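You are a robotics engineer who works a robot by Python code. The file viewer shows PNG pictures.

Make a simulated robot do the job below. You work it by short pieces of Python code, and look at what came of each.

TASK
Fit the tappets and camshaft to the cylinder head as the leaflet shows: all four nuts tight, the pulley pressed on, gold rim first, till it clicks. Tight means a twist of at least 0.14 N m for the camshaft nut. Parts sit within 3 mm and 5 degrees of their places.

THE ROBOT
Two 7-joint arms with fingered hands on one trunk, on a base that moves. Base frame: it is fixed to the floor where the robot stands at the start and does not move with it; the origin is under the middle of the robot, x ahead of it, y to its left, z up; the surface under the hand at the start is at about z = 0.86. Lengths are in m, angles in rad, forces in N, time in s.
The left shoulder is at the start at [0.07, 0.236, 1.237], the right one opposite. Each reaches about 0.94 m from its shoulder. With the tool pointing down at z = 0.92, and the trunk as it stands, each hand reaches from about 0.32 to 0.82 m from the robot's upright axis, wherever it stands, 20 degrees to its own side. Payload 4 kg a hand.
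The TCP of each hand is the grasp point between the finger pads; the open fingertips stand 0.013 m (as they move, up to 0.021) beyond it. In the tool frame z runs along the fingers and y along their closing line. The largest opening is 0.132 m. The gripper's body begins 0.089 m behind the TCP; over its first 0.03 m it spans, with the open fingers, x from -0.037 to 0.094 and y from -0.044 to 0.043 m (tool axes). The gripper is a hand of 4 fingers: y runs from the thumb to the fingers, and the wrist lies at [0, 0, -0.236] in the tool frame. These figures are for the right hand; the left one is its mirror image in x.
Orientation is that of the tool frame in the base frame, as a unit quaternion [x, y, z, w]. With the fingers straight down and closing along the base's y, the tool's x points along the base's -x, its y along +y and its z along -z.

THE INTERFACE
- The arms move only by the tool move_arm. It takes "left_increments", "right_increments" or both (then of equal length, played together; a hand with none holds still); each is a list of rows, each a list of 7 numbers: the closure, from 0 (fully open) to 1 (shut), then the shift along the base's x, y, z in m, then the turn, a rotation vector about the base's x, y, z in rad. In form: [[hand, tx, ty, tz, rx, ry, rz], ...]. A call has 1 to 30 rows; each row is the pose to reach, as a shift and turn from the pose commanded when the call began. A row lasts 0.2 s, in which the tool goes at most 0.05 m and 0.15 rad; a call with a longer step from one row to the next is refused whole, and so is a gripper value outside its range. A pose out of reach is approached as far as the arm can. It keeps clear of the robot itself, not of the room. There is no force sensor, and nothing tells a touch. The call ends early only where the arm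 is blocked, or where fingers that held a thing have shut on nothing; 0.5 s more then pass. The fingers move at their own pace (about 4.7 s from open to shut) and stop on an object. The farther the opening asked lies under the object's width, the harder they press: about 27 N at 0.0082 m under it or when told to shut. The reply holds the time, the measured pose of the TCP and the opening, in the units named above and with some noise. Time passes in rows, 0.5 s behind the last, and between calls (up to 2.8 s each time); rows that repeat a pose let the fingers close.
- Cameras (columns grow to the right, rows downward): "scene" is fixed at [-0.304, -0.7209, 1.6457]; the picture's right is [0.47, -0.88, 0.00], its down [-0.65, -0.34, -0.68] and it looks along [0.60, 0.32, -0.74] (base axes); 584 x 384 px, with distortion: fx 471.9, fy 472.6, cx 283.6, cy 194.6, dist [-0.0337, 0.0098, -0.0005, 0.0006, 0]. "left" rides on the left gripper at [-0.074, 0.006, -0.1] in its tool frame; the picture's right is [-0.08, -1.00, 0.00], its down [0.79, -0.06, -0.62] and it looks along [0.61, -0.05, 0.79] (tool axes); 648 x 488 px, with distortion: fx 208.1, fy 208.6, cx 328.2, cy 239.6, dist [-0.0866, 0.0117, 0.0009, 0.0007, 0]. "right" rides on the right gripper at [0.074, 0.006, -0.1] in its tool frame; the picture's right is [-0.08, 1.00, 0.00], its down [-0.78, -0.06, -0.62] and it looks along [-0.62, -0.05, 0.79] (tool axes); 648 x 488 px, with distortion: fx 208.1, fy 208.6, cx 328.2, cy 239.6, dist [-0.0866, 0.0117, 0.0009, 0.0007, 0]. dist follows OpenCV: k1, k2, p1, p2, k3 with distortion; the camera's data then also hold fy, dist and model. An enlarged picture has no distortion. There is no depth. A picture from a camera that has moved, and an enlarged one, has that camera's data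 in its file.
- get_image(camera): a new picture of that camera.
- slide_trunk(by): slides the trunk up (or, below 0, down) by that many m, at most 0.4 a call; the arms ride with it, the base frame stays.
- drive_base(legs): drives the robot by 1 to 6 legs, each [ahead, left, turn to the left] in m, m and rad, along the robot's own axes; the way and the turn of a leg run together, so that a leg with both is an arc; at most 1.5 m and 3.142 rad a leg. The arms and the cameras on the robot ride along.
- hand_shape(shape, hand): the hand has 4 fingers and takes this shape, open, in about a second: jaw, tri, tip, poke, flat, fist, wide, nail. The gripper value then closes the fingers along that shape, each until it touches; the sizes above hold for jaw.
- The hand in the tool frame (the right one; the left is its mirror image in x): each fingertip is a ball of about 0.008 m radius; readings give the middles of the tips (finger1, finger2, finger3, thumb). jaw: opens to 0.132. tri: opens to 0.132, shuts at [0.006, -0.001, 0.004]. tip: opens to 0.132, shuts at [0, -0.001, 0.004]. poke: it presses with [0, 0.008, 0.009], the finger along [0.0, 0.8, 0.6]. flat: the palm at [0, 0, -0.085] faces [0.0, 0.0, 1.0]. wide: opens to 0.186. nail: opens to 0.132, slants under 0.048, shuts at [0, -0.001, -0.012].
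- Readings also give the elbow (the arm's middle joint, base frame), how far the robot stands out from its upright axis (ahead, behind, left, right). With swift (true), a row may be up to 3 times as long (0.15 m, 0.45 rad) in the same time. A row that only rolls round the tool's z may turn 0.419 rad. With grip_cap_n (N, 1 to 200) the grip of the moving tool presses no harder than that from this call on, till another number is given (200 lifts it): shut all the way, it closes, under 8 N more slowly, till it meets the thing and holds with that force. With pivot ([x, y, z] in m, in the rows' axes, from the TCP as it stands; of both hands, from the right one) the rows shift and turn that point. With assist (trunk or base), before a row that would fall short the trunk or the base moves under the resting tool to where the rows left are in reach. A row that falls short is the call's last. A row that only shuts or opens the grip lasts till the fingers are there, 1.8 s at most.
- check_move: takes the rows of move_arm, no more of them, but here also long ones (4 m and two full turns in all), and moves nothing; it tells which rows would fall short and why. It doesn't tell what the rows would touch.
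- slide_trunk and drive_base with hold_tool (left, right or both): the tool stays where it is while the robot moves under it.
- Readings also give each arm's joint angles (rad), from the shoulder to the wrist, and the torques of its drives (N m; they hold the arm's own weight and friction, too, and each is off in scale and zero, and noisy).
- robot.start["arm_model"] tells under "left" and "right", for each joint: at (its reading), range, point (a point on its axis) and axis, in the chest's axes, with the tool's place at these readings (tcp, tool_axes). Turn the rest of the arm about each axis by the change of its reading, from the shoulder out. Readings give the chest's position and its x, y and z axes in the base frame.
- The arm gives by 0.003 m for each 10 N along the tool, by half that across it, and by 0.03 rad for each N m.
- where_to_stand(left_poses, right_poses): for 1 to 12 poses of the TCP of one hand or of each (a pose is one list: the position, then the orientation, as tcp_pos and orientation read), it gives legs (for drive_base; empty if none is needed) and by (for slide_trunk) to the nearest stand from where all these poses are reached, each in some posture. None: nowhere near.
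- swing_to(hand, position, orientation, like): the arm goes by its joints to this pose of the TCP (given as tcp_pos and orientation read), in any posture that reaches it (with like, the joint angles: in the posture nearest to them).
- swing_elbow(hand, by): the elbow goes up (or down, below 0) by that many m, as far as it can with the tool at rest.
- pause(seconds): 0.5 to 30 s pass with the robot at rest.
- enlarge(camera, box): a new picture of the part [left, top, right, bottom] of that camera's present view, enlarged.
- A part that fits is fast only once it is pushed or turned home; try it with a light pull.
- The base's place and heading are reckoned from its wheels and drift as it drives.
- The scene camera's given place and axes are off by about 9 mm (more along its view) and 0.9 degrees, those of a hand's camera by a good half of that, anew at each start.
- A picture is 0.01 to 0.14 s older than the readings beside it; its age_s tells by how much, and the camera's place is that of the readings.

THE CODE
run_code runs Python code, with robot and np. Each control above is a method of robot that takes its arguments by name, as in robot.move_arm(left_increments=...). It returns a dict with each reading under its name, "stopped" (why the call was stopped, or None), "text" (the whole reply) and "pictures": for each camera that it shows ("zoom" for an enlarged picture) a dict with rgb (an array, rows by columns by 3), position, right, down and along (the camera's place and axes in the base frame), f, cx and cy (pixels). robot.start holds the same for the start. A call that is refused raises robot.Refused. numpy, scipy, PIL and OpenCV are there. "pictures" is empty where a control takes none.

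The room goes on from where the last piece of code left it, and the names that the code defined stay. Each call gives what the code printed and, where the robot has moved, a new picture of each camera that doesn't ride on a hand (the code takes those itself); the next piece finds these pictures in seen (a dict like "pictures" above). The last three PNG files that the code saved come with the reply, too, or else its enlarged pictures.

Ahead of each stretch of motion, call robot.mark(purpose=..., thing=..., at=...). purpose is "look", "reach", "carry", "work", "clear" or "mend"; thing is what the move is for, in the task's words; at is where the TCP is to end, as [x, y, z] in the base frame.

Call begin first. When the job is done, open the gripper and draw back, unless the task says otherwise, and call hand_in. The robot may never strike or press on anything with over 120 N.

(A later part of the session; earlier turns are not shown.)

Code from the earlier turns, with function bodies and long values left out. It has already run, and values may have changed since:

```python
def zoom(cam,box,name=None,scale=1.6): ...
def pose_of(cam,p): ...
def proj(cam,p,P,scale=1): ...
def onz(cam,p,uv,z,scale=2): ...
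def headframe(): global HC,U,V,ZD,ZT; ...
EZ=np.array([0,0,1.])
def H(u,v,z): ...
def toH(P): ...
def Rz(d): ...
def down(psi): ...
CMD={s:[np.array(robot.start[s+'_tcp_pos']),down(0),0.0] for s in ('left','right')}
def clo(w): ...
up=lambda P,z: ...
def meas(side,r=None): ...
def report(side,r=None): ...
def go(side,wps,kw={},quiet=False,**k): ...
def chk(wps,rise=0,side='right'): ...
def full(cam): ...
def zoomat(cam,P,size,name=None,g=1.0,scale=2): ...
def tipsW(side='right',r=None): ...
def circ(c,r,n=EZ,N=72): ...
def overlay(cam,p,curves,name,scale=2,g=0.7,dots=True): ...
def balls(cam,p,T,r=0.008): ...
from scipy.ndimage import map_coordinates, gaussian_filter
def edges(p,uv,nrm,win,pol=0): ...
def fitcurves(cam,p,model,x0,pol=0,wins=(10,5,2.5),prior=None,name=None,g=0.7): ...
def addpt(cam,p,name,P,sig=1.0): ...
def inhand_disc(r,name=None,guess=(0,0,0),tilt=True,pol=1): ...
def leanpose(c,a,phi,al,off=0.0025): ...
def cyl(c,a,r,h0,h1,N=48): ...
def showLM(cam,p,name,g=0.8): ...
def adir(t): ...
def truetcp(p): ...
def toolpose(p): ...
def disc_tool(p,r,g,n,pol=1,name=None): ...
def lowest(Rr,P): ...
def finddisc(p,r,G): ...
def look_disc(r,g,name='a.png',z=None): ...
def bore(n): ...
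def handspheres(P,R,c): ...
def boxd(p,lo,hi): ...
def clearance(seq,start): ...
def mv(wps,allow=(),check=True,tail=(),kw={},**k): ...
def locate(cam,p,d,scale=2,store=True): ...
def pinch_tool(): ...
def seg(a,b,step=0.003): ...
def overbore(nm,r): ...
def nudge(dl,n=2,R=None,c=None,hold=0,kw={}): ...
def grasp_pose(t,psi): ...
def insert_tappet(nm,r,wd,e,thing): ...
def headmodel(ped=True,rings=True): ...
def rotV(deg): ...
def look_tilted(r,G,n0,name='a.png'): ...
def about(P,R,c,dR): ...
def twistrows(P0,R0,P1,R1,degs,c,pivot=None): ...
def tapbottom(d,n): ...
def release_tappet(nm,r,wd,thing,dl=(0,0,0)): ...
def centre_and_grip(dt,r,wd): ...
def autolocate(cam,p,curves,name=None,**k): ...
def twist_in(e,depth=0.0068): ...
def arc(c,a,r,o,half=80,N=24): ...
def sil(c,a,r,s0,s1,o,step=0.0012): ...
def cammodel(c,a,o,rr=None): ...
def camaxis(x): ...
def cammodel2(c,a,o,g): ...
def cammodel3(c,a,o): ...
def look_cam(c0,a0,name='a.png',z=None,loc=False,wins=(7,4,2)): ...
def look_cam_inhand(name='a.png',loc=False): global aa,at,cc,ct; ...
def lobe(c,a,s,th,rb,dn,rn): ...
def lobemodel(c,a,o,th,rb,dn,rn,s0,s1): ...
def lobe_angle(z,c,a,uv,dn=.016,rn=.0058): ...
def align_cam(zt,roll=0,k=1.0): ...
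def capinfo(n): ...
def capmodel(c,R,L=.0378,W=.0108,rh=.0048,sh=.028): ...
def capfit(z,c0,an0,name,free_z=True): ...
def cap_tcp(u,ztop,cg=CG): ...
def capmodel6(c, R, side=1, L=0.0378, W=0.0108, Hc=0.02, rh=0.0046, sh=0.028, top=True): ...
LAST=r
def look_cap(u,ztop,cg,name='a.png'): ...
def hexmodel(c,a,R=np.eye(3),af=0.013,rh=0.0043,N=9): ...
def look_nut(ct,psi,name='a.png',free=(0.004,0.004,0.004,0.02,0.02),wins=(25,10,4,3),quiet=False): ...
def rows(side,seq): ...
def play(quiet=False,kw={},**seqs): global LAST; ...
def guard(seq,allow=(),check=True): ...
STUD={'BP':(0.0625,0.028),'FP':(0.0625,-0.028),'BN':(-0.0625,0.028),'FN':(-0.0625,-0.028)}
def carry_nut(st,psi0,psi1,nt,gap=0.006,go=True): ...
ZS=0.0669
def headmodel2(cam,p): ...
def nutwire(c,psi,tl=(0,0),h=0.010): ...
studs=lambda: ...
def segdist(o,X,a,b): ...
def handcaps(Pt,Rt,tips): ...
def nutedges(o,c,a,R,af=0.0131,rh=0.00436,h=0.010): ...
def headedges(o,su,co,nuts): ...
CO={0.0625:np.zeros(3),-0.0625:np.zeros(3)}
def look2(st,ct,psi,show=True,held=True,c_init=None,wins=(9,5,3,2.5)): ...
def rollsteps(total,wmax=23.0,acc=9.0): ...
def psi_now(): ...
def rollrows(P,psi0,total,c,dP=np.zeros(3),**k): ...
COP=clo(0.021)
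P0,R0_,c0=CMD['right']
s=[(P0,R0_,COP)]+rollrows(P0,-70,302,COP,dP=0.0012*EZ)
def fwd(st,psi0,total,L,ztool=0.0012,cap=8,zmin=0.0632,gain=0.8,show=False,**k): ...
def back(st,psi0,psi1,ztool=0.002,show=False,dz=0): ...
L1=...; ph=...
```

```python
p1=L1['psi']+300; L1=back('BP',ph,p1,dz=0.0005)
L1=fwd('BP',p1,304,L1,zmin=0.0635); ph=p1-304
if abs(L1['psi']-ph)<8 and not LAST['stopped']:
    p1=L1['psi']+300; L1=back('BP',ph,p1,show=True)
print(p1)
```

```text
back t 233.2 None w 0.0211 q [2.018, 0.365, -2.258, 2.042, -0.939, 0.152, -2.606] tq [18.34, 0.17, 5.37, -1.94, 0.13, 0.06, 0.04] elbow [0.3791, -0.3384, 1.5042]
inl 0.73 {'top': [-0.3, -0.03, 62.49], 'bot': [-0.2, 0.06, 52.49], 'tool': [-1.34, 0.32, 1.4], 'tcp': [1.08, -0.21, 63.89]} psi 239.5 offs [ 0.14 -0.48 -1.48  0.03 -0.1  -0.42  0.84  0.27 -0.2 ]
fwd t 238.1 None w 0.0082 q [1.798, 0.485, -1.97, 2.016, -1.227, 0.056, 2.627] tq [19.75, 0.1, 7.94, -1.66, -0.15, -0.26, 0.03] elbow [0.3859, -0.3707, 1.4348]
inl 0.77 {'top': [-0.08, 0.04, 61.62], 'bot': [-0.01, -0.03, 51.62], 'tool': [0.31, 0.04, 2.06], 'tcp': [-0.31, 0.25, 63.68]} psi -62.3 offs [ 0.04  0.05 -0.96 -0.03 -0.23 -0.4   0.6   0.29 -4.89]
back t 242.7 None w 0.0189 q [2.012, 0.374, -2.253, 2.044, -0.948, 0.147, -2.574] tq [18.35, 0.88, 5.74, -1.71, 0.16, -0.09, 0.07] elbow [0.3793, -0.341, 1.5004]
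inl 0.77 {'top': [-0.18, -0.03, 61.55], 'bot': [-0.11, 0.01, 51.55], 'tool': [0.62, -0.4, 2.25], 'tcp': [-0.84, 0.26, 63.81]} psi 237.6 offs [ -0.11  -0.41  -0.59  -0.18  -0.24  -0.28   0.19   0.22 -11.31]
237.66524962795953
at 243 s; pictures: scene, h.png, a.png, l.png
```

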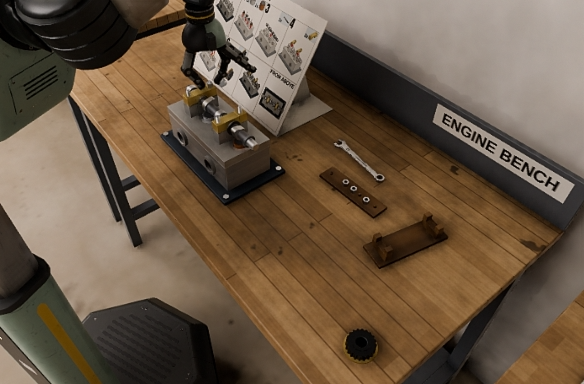

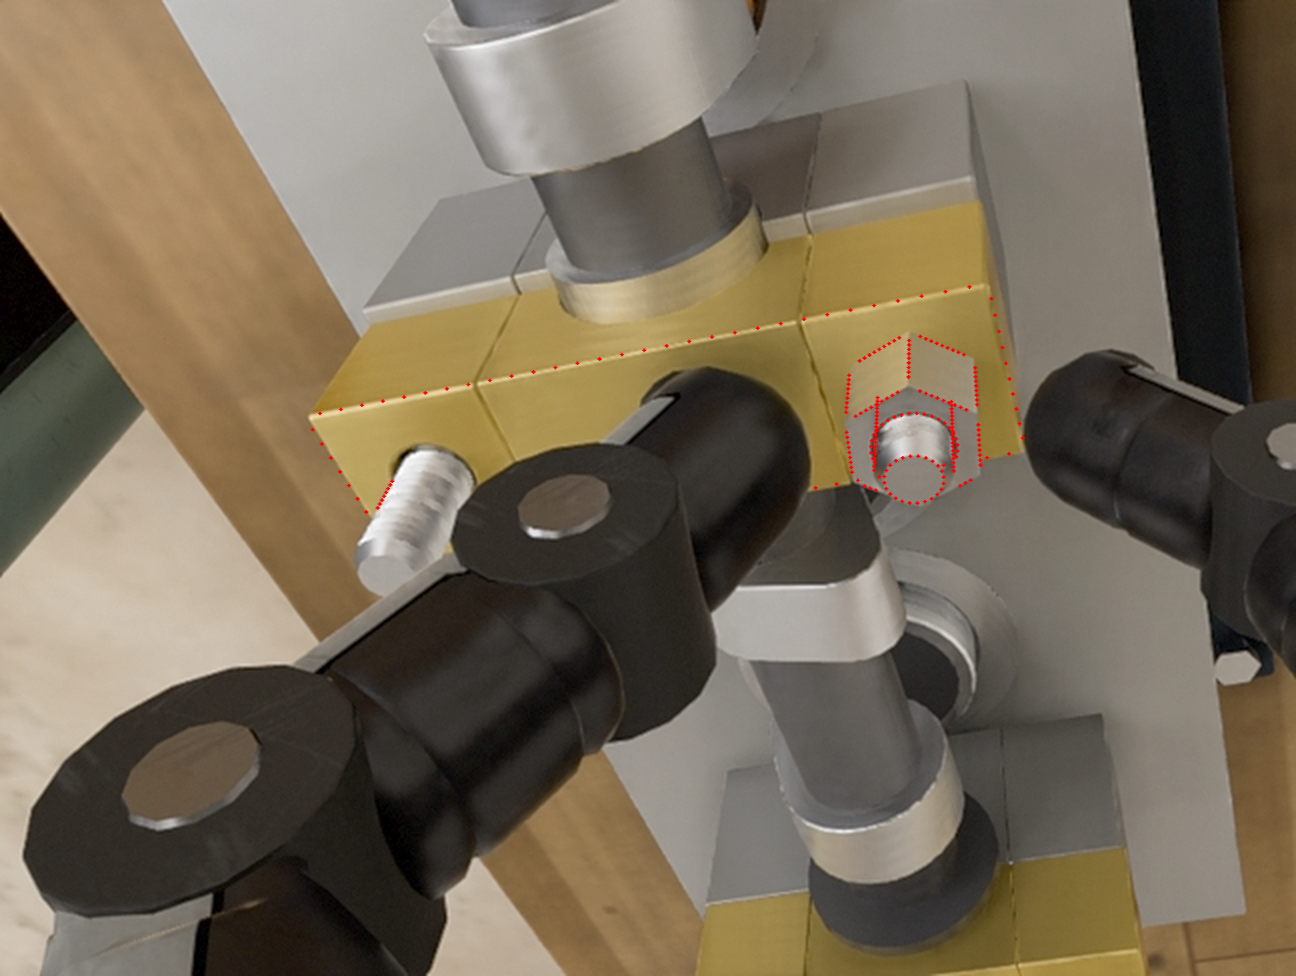

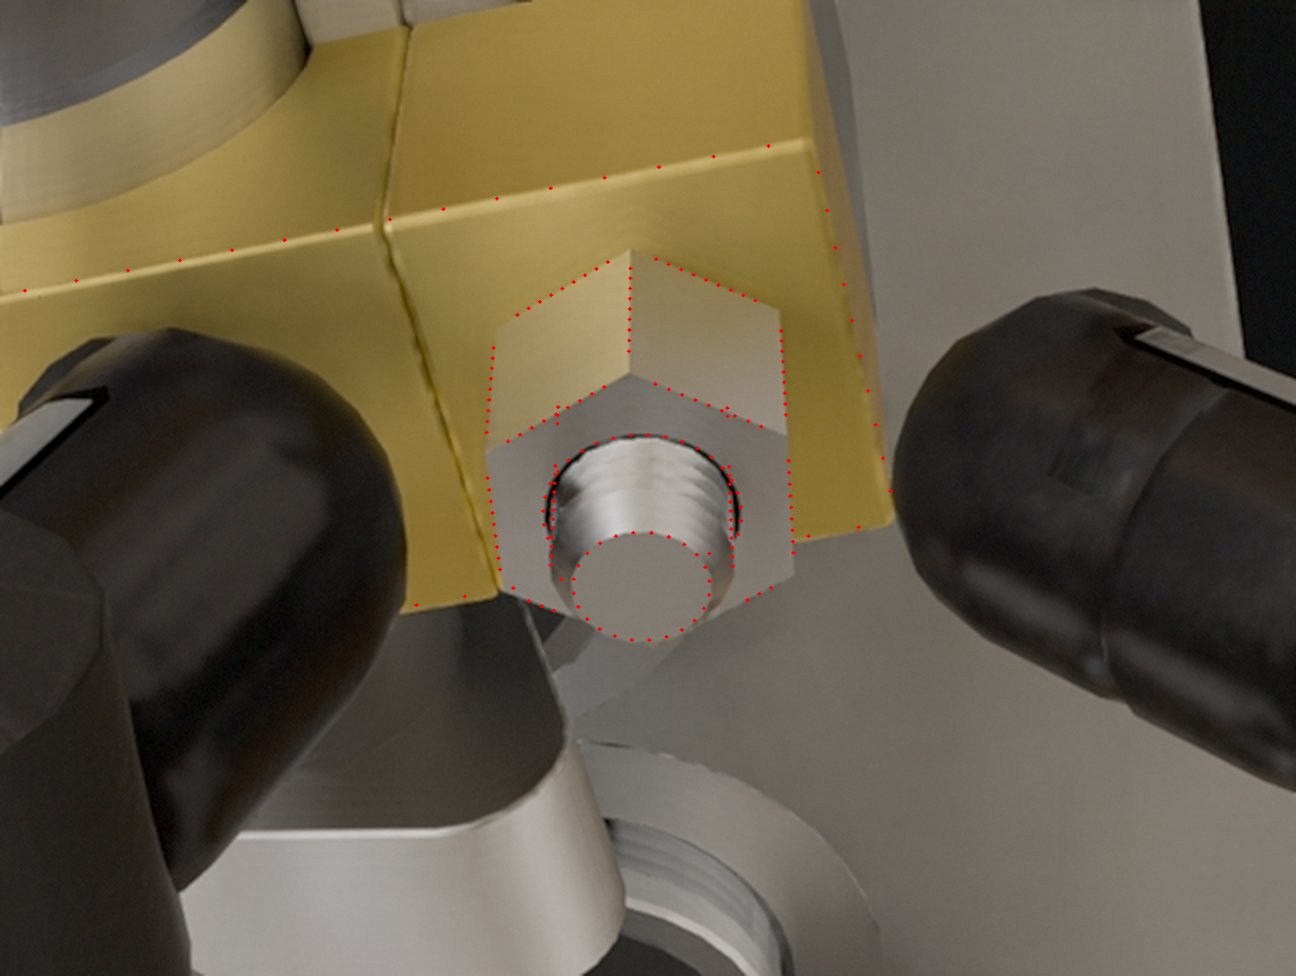

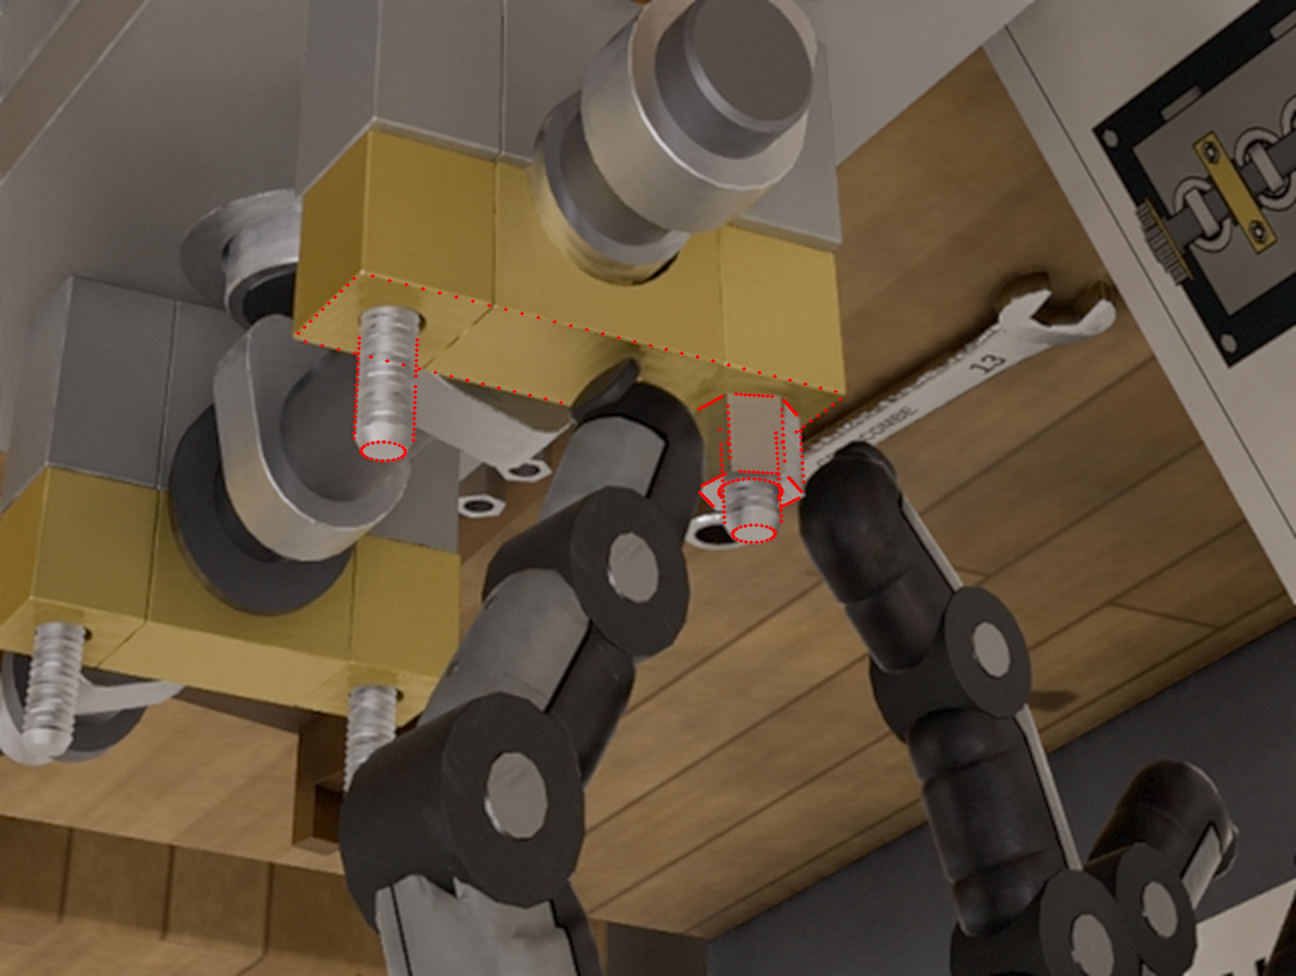

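```python
L1=fwd('BP',p1,185,L1,zmin=0.0636,cap=200,show=True); ph=p1-185; print(ph, LAST['right_fingertips'])
```

```text
fwd t 246.1 None w 0.0085 q [1.787, 0.496, -1.939, 2.011, -1.25, 0.059, 0.576] tq [11.8, -0.54, 2.5, -0.77, 0.19, 0.16, 0.1] elbow [0.3828, -0.3755, 1.4339]
inl 0.65 {'top': [0.92, 0.53, 65.87], 'bot': [0.17, -0.48, 55.95], 'tool': [2.02, -0.46, 4.26], 'tcp': [2.97, 0.55, 70.13]} psi 52.3 offs [  0.45   0.55  -0.64   0.08  -0.4   -0.53   0.28   0.   -17.7 ]
52.665249627959525 [[0.0231, 0.0782, 0.0038], [-0.0006, 0.0097, 0.0043], [-0.023, 0.0784, 0.0036], [0.0004, -0.0037, -0.0022]]
at 246 s; pictures: scene, h.png, a.png, l.png
```

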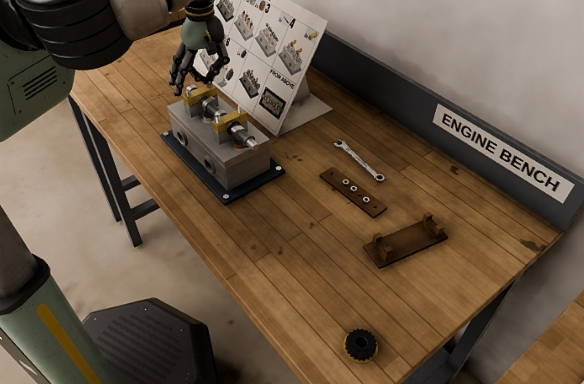

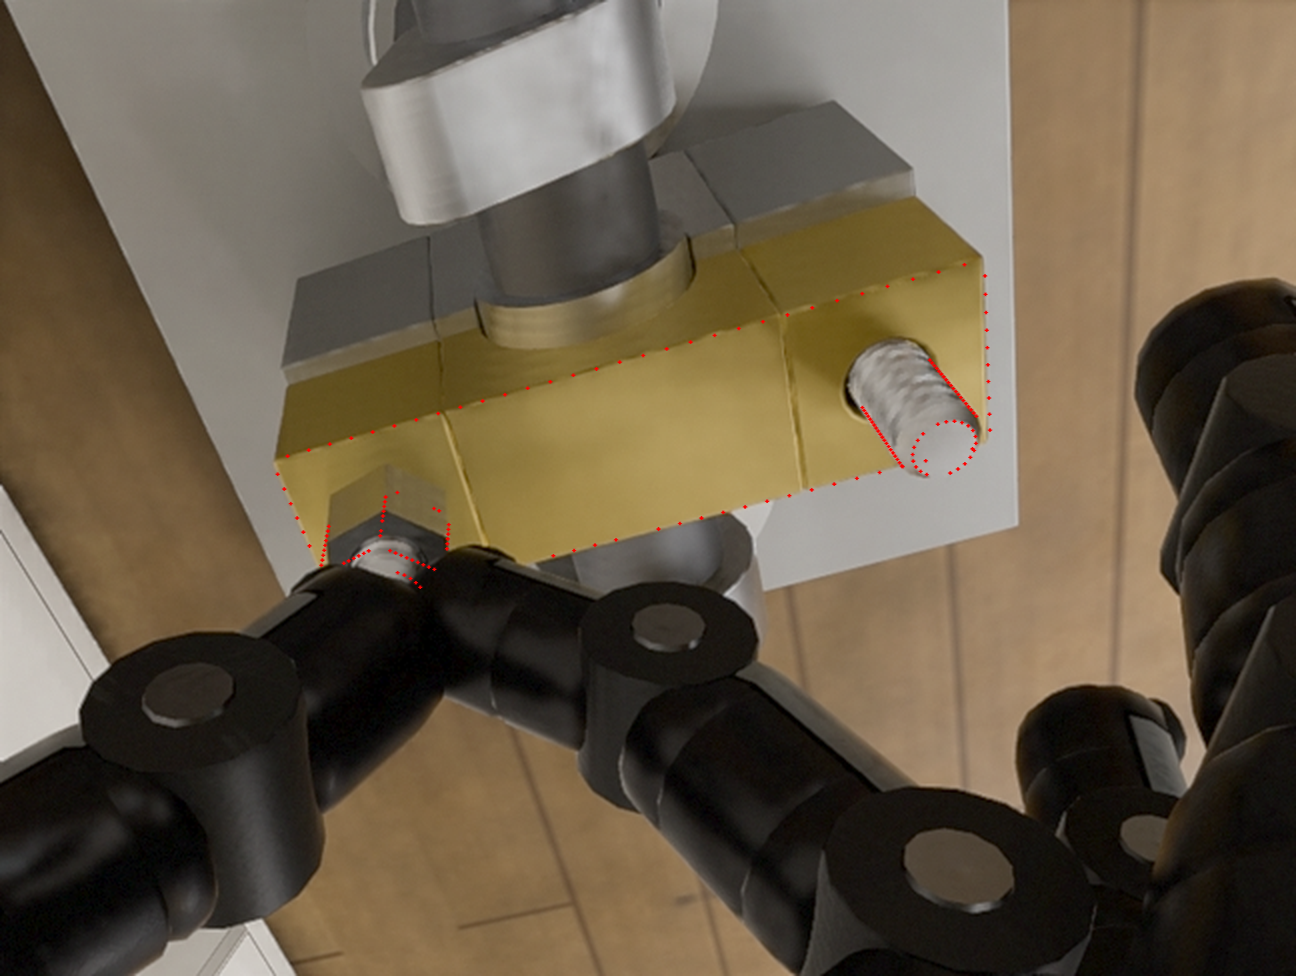

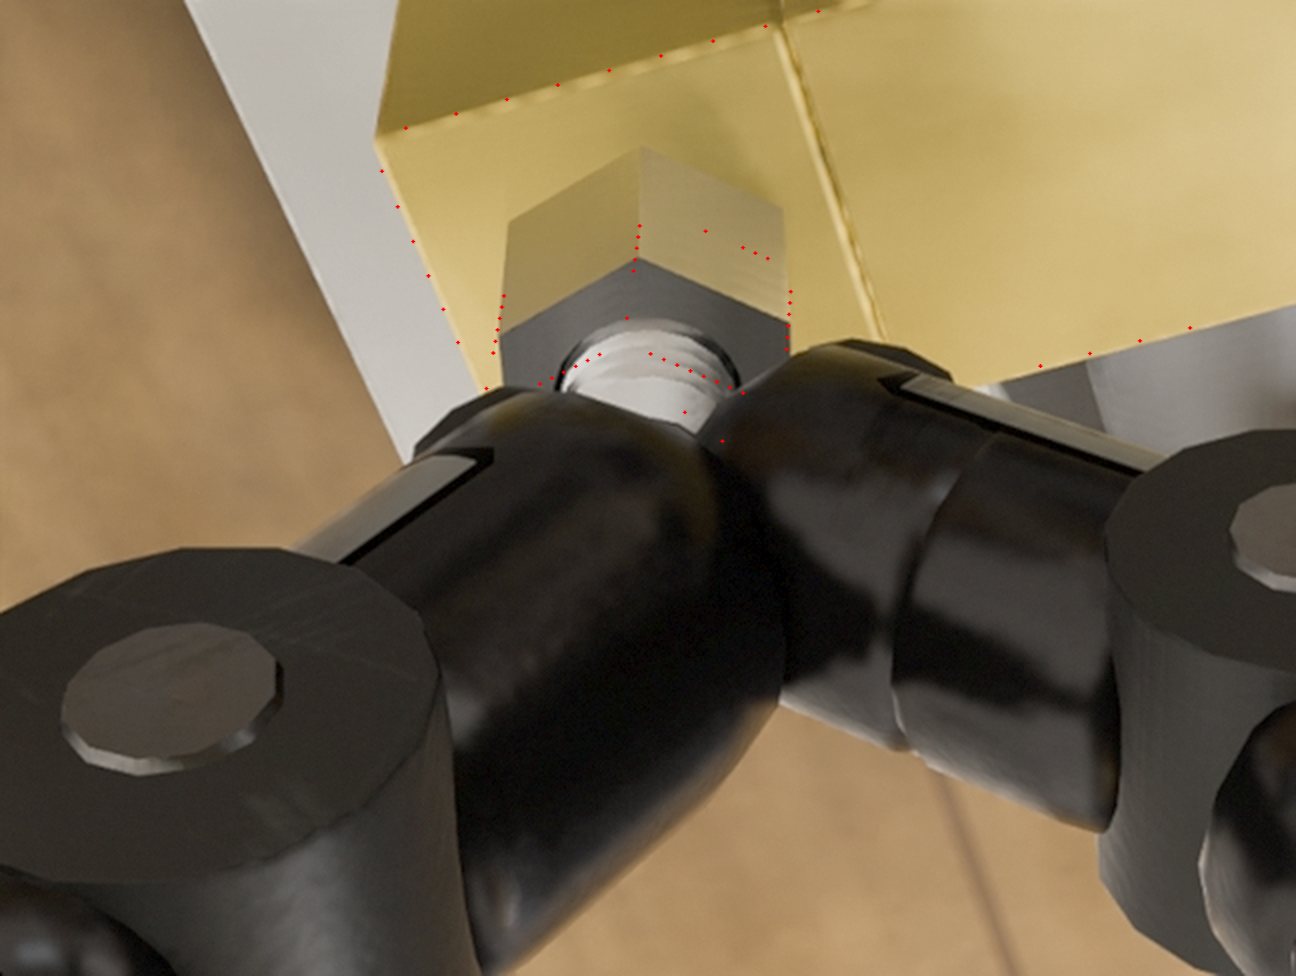

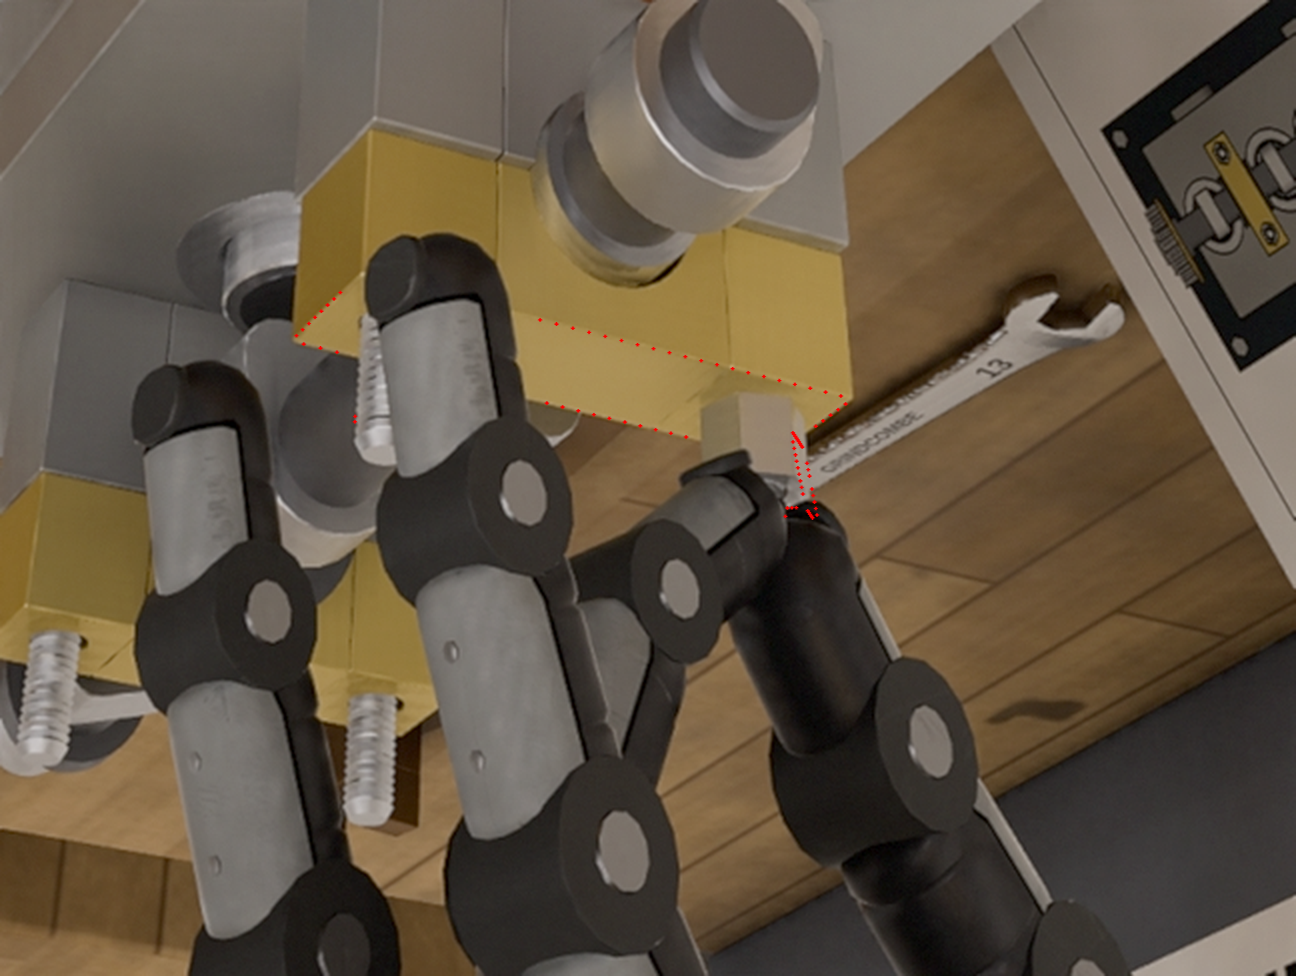

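```python
robot.mark(purpose='mend',thing='first nut: grip it again after the fingertips rode up',at=H(0.0625,0.028,0.063).tolist())
P0,R0_,c0=CMD['right']; Pu=P0+0.006*EZ; p1=-7.7
s=[(P0+0.004*EZ,R0_,COP),(Pu,R0_,COP),(Pu,R0_,COP)]+rollrows(Pu,ph,p1-ph,COP,dP=-0.004*EZ)+[(P0,down(p1),COP)]
r=play(right=s,kw=dict(grip_cap_n=12))
L1=look2('BP',[0,0,0.003],p1,c_init=H(0.0625,0.028,0.061))
```

```text
right t 248.4 stopped None P [ 0.4485 -0.112   1.027 ] err mm [-1.2  0.6 -1.5] rot err [-0.0001 -0.002  -0.0037] w 0.0212
  tips [[0.0226, 0.102, -0.0104], [0.0002, 0.0194, 0.0052], [-0.0229, 0.1005, -0.0107], [0.0008, -0.0206, 0.0047]] 
  q [1.806, 0.483, -1.979, 2.018, -1.215, 0.058, 1.641] tq [17.89, -0.21, 7.25, -1.22, 0.21, -0.01, -0.02] chest [0.0052, -0.0014, 1.3749]
inl 0.78 {'top': [0.02, 0.25, 60.61], 'bot': [0.02, 0.22, 50.61], 'tool': [0.57, -1.07, 3.37], 'tcp': [1.21, 0.5, 63.97]} psi -8.8 offs [ 0.39  0.03 -1.25 -0.13 -2.17 -1.16  0.14  0.18 -8.19]
at 248 s; pictures: scene, h.png, a.png, l.png
```

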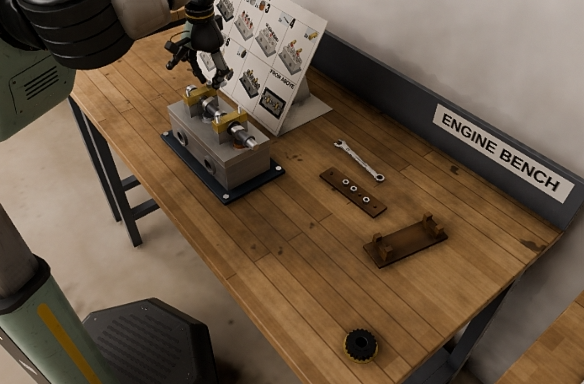

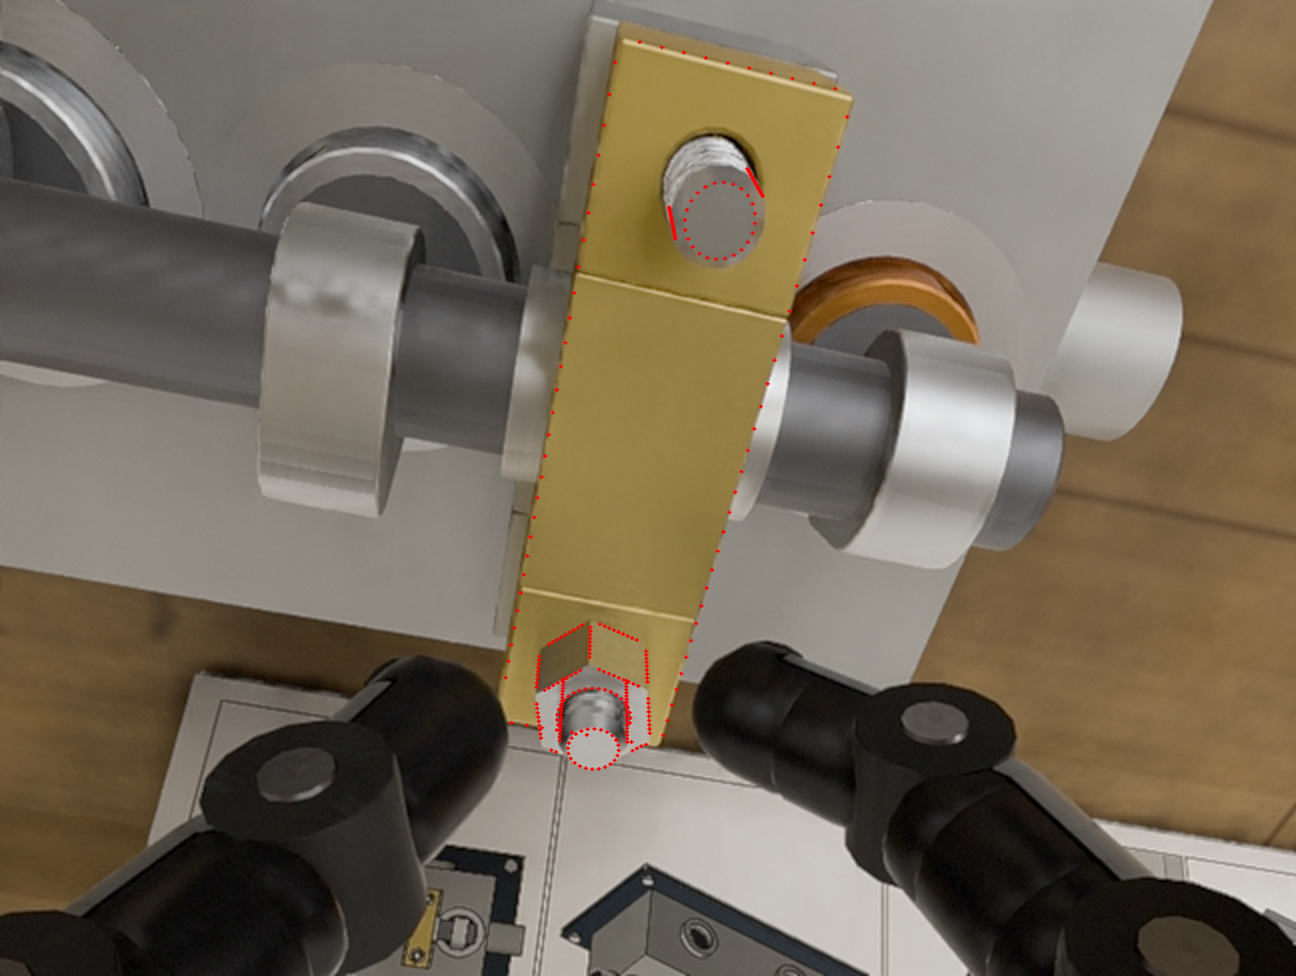

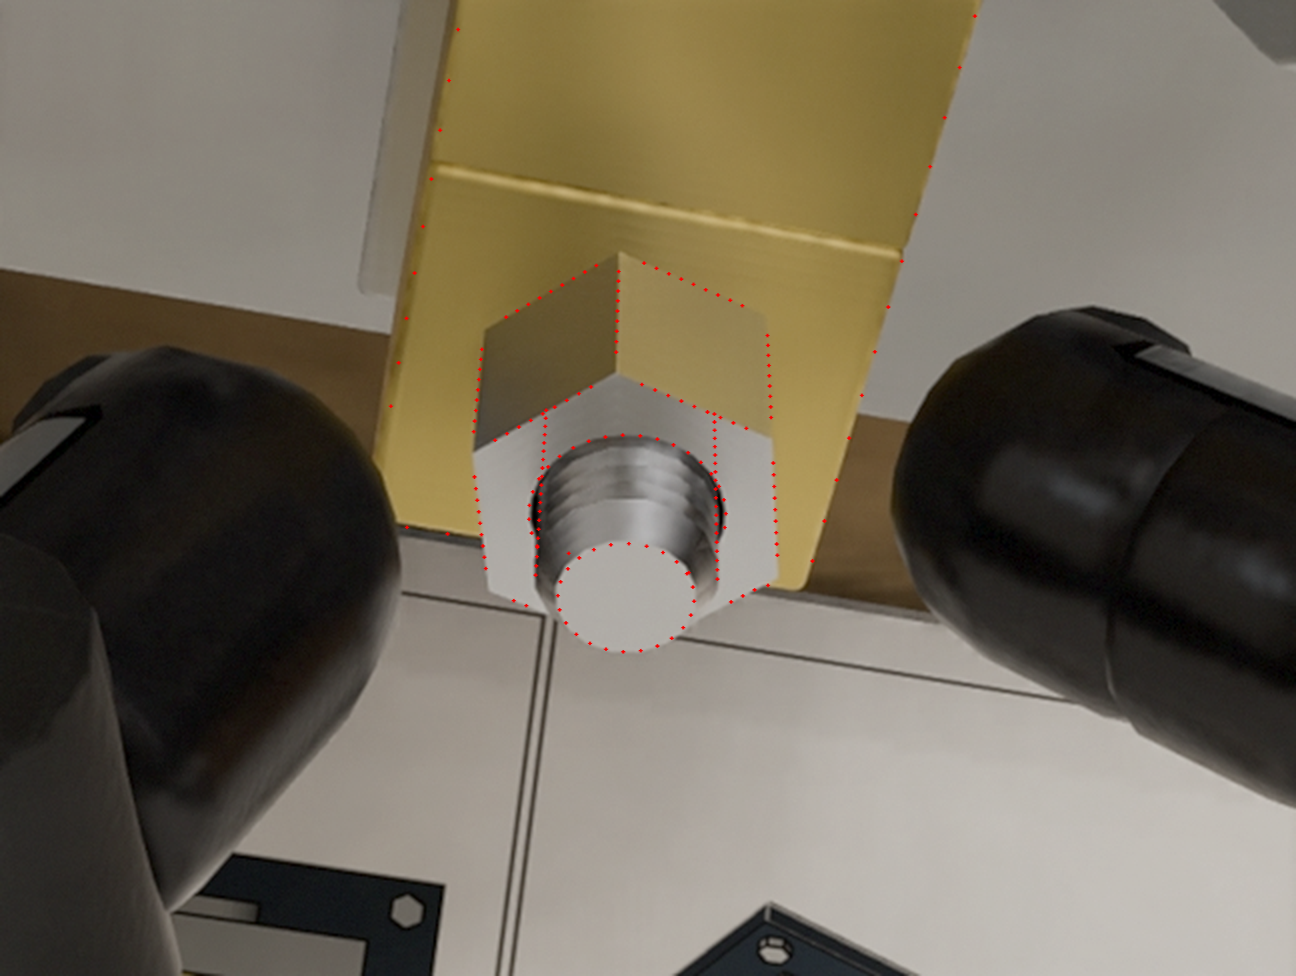

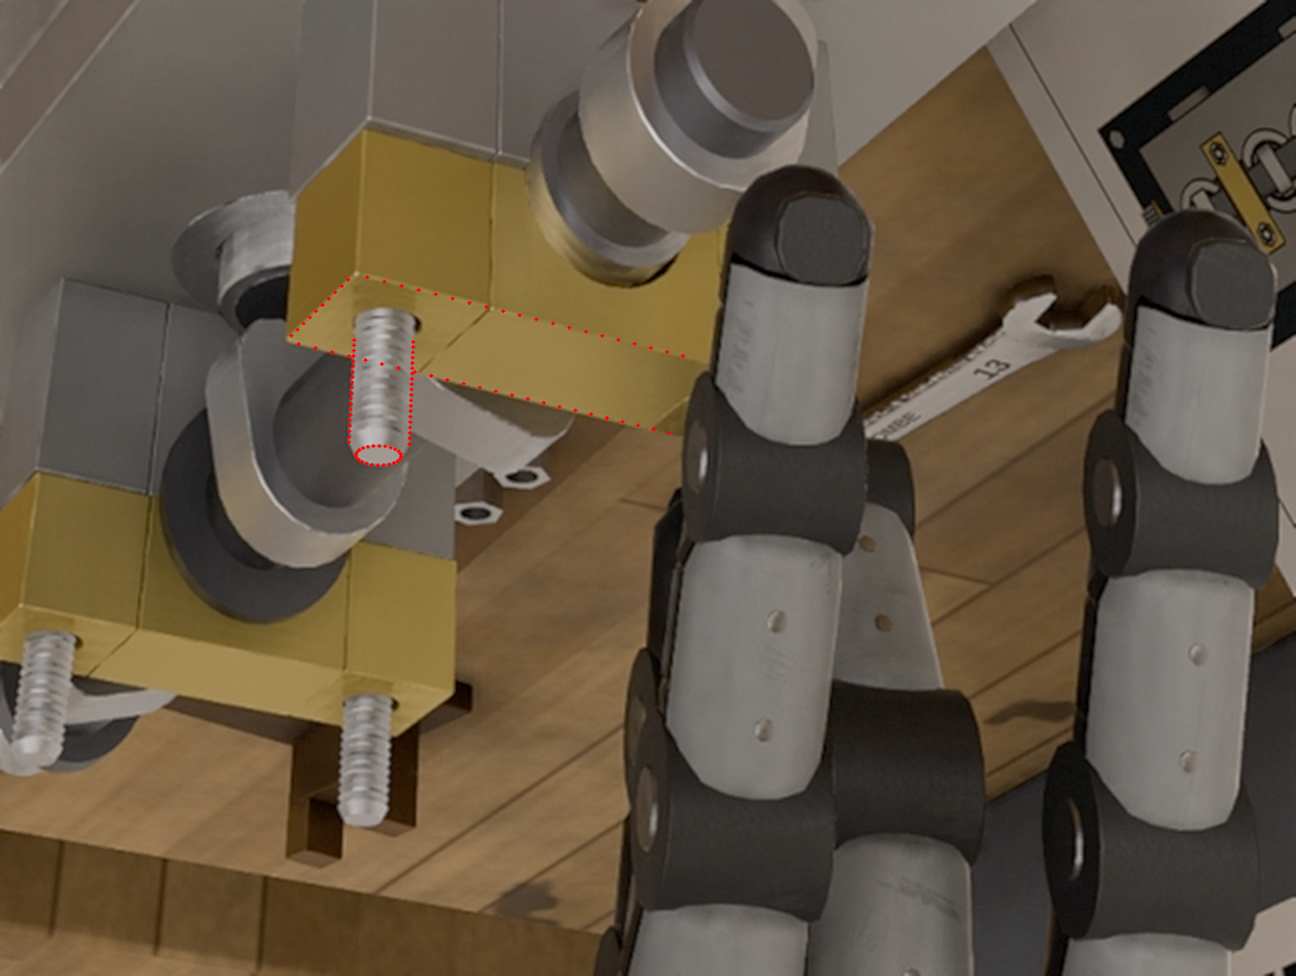

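```python
def yaw_on_stud(st,ztop=0.0608,name='a.png'):
    """nut known to sit on the stud: fit view offset and hex yaw in the right camera only"""
    import io,contextlib
    su,sv=STUD[st]; full('right'); zh=zoom('right',[170,60,490,330])
    with contextlib.redirect_stdout(io.StringIO()): autolocate('right',zh,headmodel2('right',zh))
    c=H(su,sv,ztop); z=zoomat('right',c-0.003*EZ,0.014); o=pose_of('right',z)[0]; Pt,Rt=toolpose(z); caps=handcaps(Pt,Rt,LAST['right_fingertips'])+[(H(su,sv,ztop+.002),H(su,sv,ZS),.004)]
    im=gaussian_filter(z['rgb'].astype(float)**0.6,(1.5,1.5,0)); gy,gx=np.gradient(im,axis=(0,1)); best=(-1,); hp=psi_now()
    def curves(a):
        ne,vis=nutedges(o,c,np.radians(a+90),np.eye(3)); cs=[]
        for cv,v_ in zip(ne,vis):
            if not v_: continue
            ok=np.ones(len(cv),bool)
            for a_,b_,r_ in caps: ok&=segdist(o,cv,a_,b_)>r_
            if ok.sum()>=4 and (len(cv)<20 or ok.all()): cs.append(cv[ok])
        return cs+[circ(H(su,sv,ZS),0.0029,EZ,24)]
    D=np.array([(dx,dy) for dx in range(-16,17,2) for dy in range(-20,21,2)],float)
    for a in np.arange(hp-20,hp+40,3):
        cs=curves(a); uv=np.vstack([proj('right',z,k) for k in cs]); n=np.vstack([np.gradient(proj('right',z,k),axis=0)[:,::-1]*[1,-1] for k in cs]); n/=np.linalg.norm(n,axis=1)[:,None]
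        w=(uv[None]+D[:,None])[...,::-1].transpose(2,0,1)
        g=np.sqrt(sum((map_coordinates(gx[...,k],w,order=1)*n[:,0]+map_coordinates(gy[...,k],w,order=1)*n[:,1])**2 for k in range(3))); sc=(g/(g+0.4)).mean(1)
        if sc.max()>best[0]: best=(sc.max(),a,D[sc.argmax()])
    a=best[1]; sh=onz('right',z,proj('right',z,[c],2)[0]+2*best[2],c[2])-c; cs=curves(a)
    x,q=fitcurves('right',z,lambda x:[(k-c)@Rz(np.degrees(x[2])).T+c+sh+[x[0],x[1],0] for k in cs],np.zeros(3),0,(5,3,2.5),name=name,g=0.6)
    a+=np.degrees(x[2]); t=Rt.T@(c+sh+[x[0],x[1],0]-Pt)
    print('hand',round(hp,1),'nut',round(a,1),'lag',round(a-hp,1),q,'tool',np.round(1000*t,1),'tq7',LAST['right_joint torques'][6],'tq',LAST['right_joint torques'][:6],'tips',LAST['right_fingertips'][1],LAST['right_fingertips'][3])
    return a-hp,t
P0,R0_,c0=CMD['right']; p1=-8.8
P1=P0-0.8*(L1['tcp'][0]*U+L1['tcp'][1]*V)+(0.0624-L1['tcp'][2])*EZ
robot.mark(purpose='work',thing='first nut: tighten it',at=P1.tolist())
s=[(P1,down(p1),clo(0.017)),(P1,down(p1),1.0)]+rollrows(P1,p1,-30,1.0,wmax=8,acc=4); ph=p1-30
r=play(right=s,kw=dict(grip_cap_n=12))
lag,t=yaw_on_stud('BP')
```

```text
right t 251.0 stopped None P [ 0.4492 -0.1144  1.0244] err mm [ 0.2 -1.1 -2.6] rot err [ 0.0006 -0.0044 -0.0017] w 0.01
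  tips [[0.0226, 0.0773, 0.0046], [0.0001, 0.0127, 0.0062], [-0.0227, 0.0847, 0.0], [-0.0002, -0.0129, 0.0023]] 
  q [1.801, 0.492, -1.976, 2.026, -1.216, 0.047, 2.182] tq [17.09, 0.43, 6.86, -0.16, -0.05, 0.65, 0.01] chest [0.0057, -0.0009, 1.3746]
hand -38.8 nut -37.5 lag 1.3 (0.71, 0.5, 70) tool [-0.3  0.3  2.6] tq7 0.01 tq [17.09, 0.43, 6.86, -0.16, -0.05, 0.65] tips [0.0001, 0.0127, 0.0062] [-0.0002, -0.0129, 0.0023]
at 251 s; pictures: scene, a.png
```

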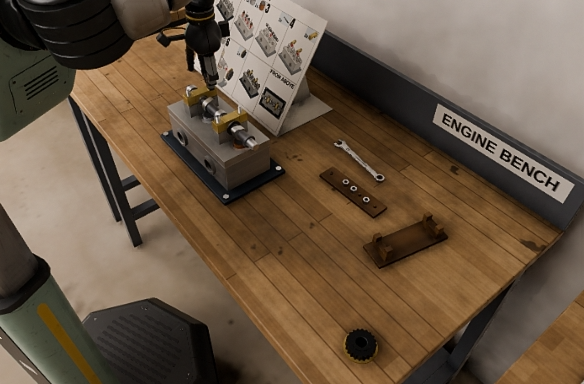

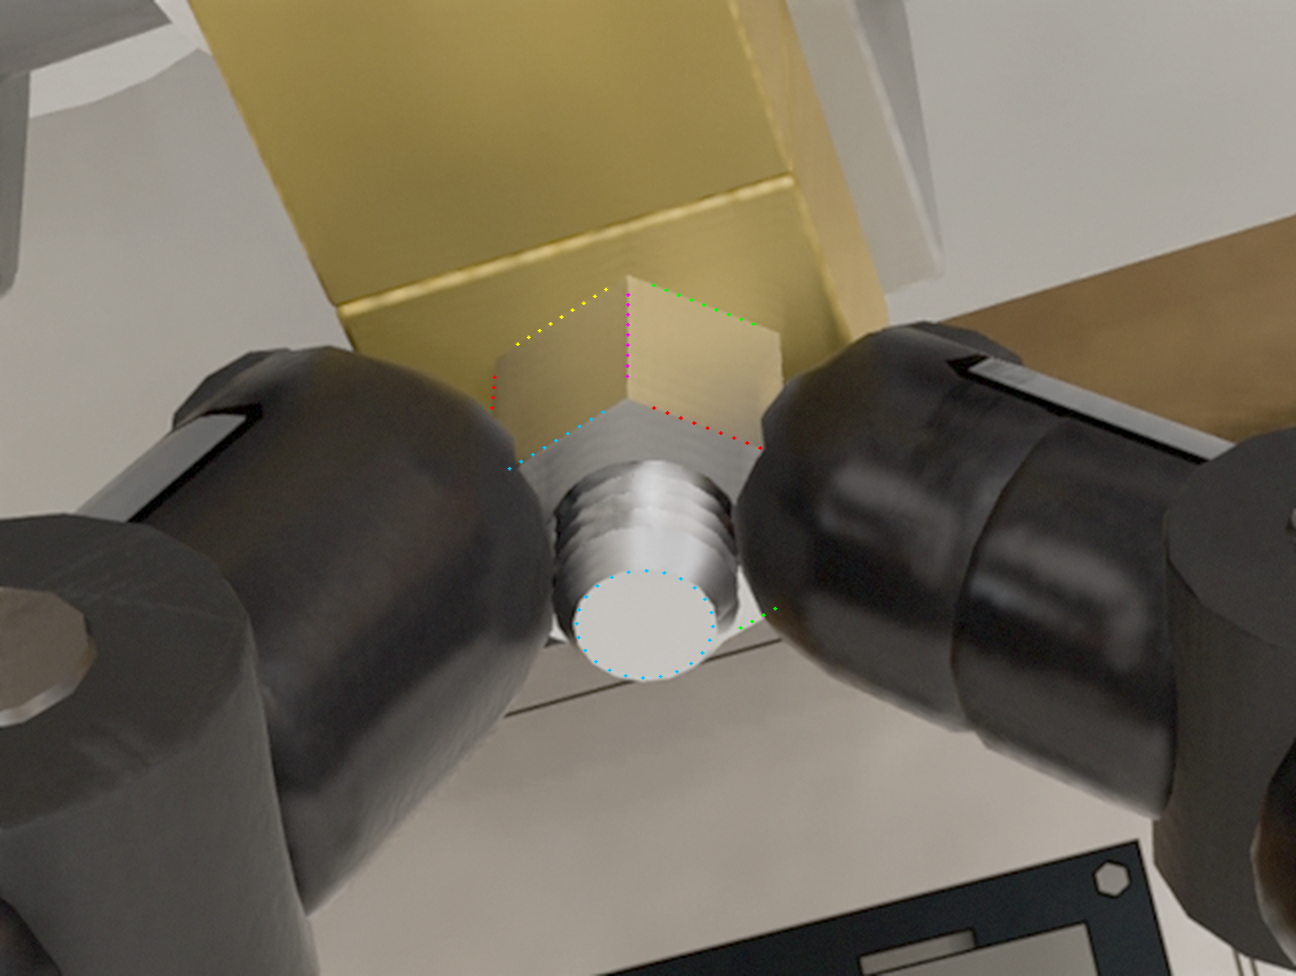

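```python
def turn(d,st,wmax=8,acc=4,dP=np.zeros(3),**kw):
    global ph
    P0,R0_,c0=CMD['right']; r=play(right=rollrows(P0,ph,-d,1.0,dP=dP,wmax=wmax,acc=acc),quiet=True,kw=kw); ph-=d
    print('t',r['clock'],'q7',r['right_joint angles'][6],'w',r['right_grip_width']); return yaw_on_stud(st)
lag,t=turn(22,'BP')
```

```text
t 252.3 q7 2.555 w 0.0094
hand -60.8 nut -57.3 lag 3.5 (0.8, 0.28, 83) tool [2.  0.1 2.5] tq7 0.24 tq [16.71, -0.58, 7.08, 0.44, 0.89, 0.72] tips [0.0001, 0.0127, 0.0062] [0.0006, -0.0144, 0.0036]
at 252 s; pictures: scene, a.png
```

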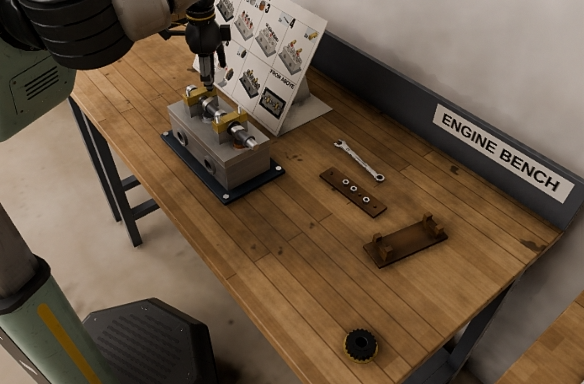

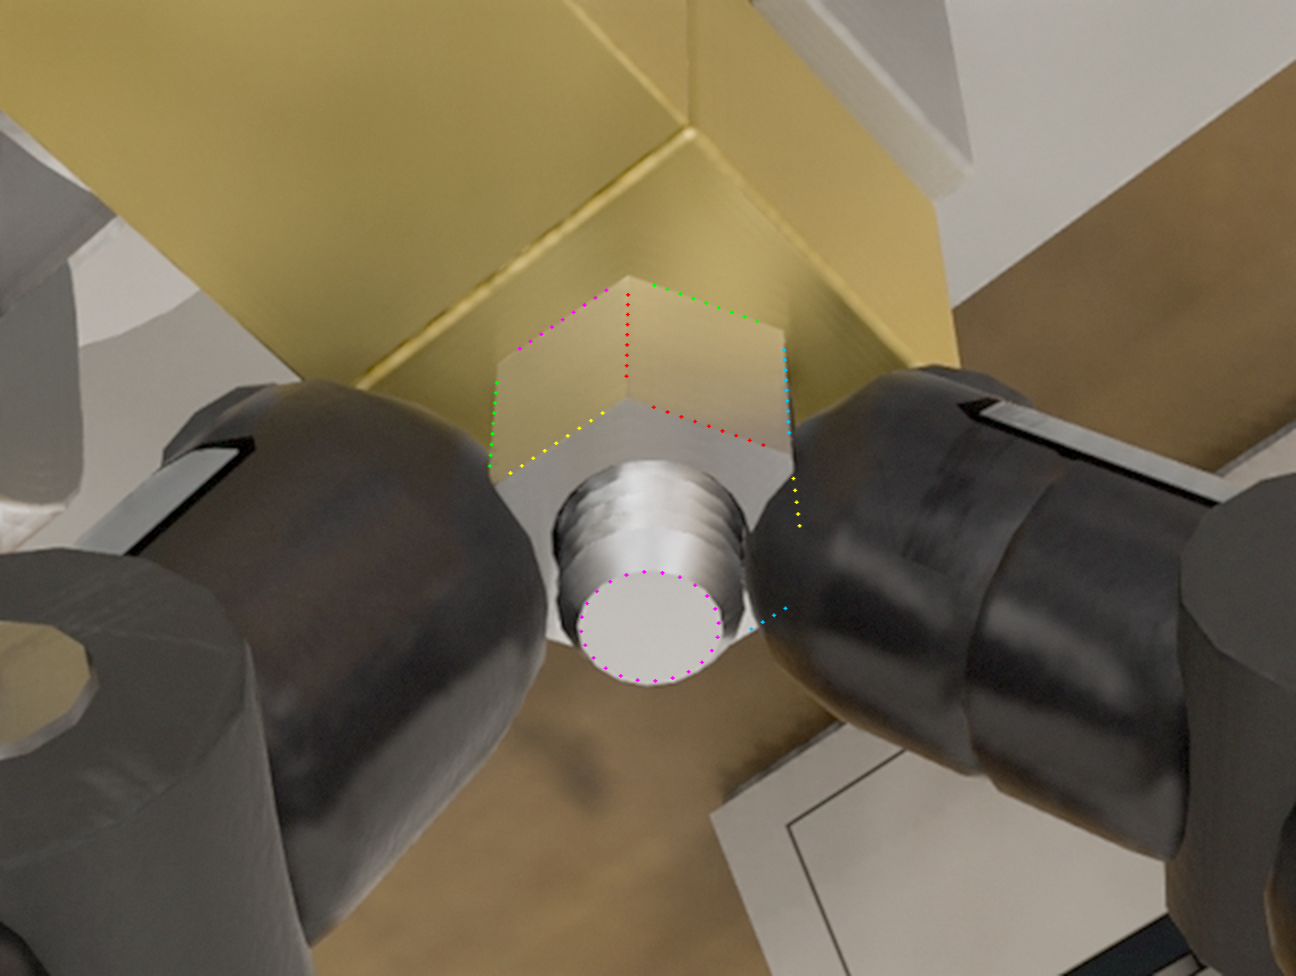

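```python
P0,R0_,c0=CMD['right']; p1=2.7
r=play(right=[(P0,down(ph+2),COP)]+rollrows(P0,ph+2,p1-ph-2,COP,wmax=14,acc=6),quiet=True); ph=p1
lag,t=yaw_on_stud('BP')
P1=P0+0.8*down(p1)@np.array([t[0],t[1],0]); p1+=lag
s=[(P1,down(p1),clo(0.017)),(P1,down(p1),1.0)]+rollrows(P1,p1,-20,1.0,wmax=6,acc=3); ph=p1-20
r=play(right=s)
lag,t=yaw_on_stud('BP')
```

```text
hand 2.7 nut 3.1 lag 0.4 (0.76, 0.42, 103) tool [-0.7  0.4  2.9] tq7 0.05 tq [18.39, -0.38, 7.0, -1.26, 0.06, 0.14] tips [0.0002, 0.0185, 0.0047] [-0.0003, -0.0199, 0.0032]
right t 256.8 stopped None P [ 0.4496 -0.1142  1.025 ] err mm [ 0.1 -1.2 -2. ] rot err [-0.0043 -0.0014  0.0011] w 0.0106
  tips [[0.0232, 0.0788, 0.0027], [0.001, 0.0121, 0.0036], [-0.023, 0.0839, 0.0019], [0.0, -0.0128, 0.0028]] 
  q [1.81, 0.482, -1.993, 2.019, -1.204, 0.054, 1.798] tq [17.72, -0.13, 8.01, -0.86, 0.88, 0.23, 0.07] chest [0.0055, -0.0011, 1.3771]
hand -16.9 nut -11.5 lag 5.3 (0.77, 0.27, 65) tool [-0.3  0.4  2.3] tq7 0.07 tq [17.72, -0.13, 8.01, -0.86, 0.88, 0.23] tips [0.001, 0.0121, 0.0036] [0.0, -0.0128, 0.0028]
at 257 s; pictures: scene, a.png
```

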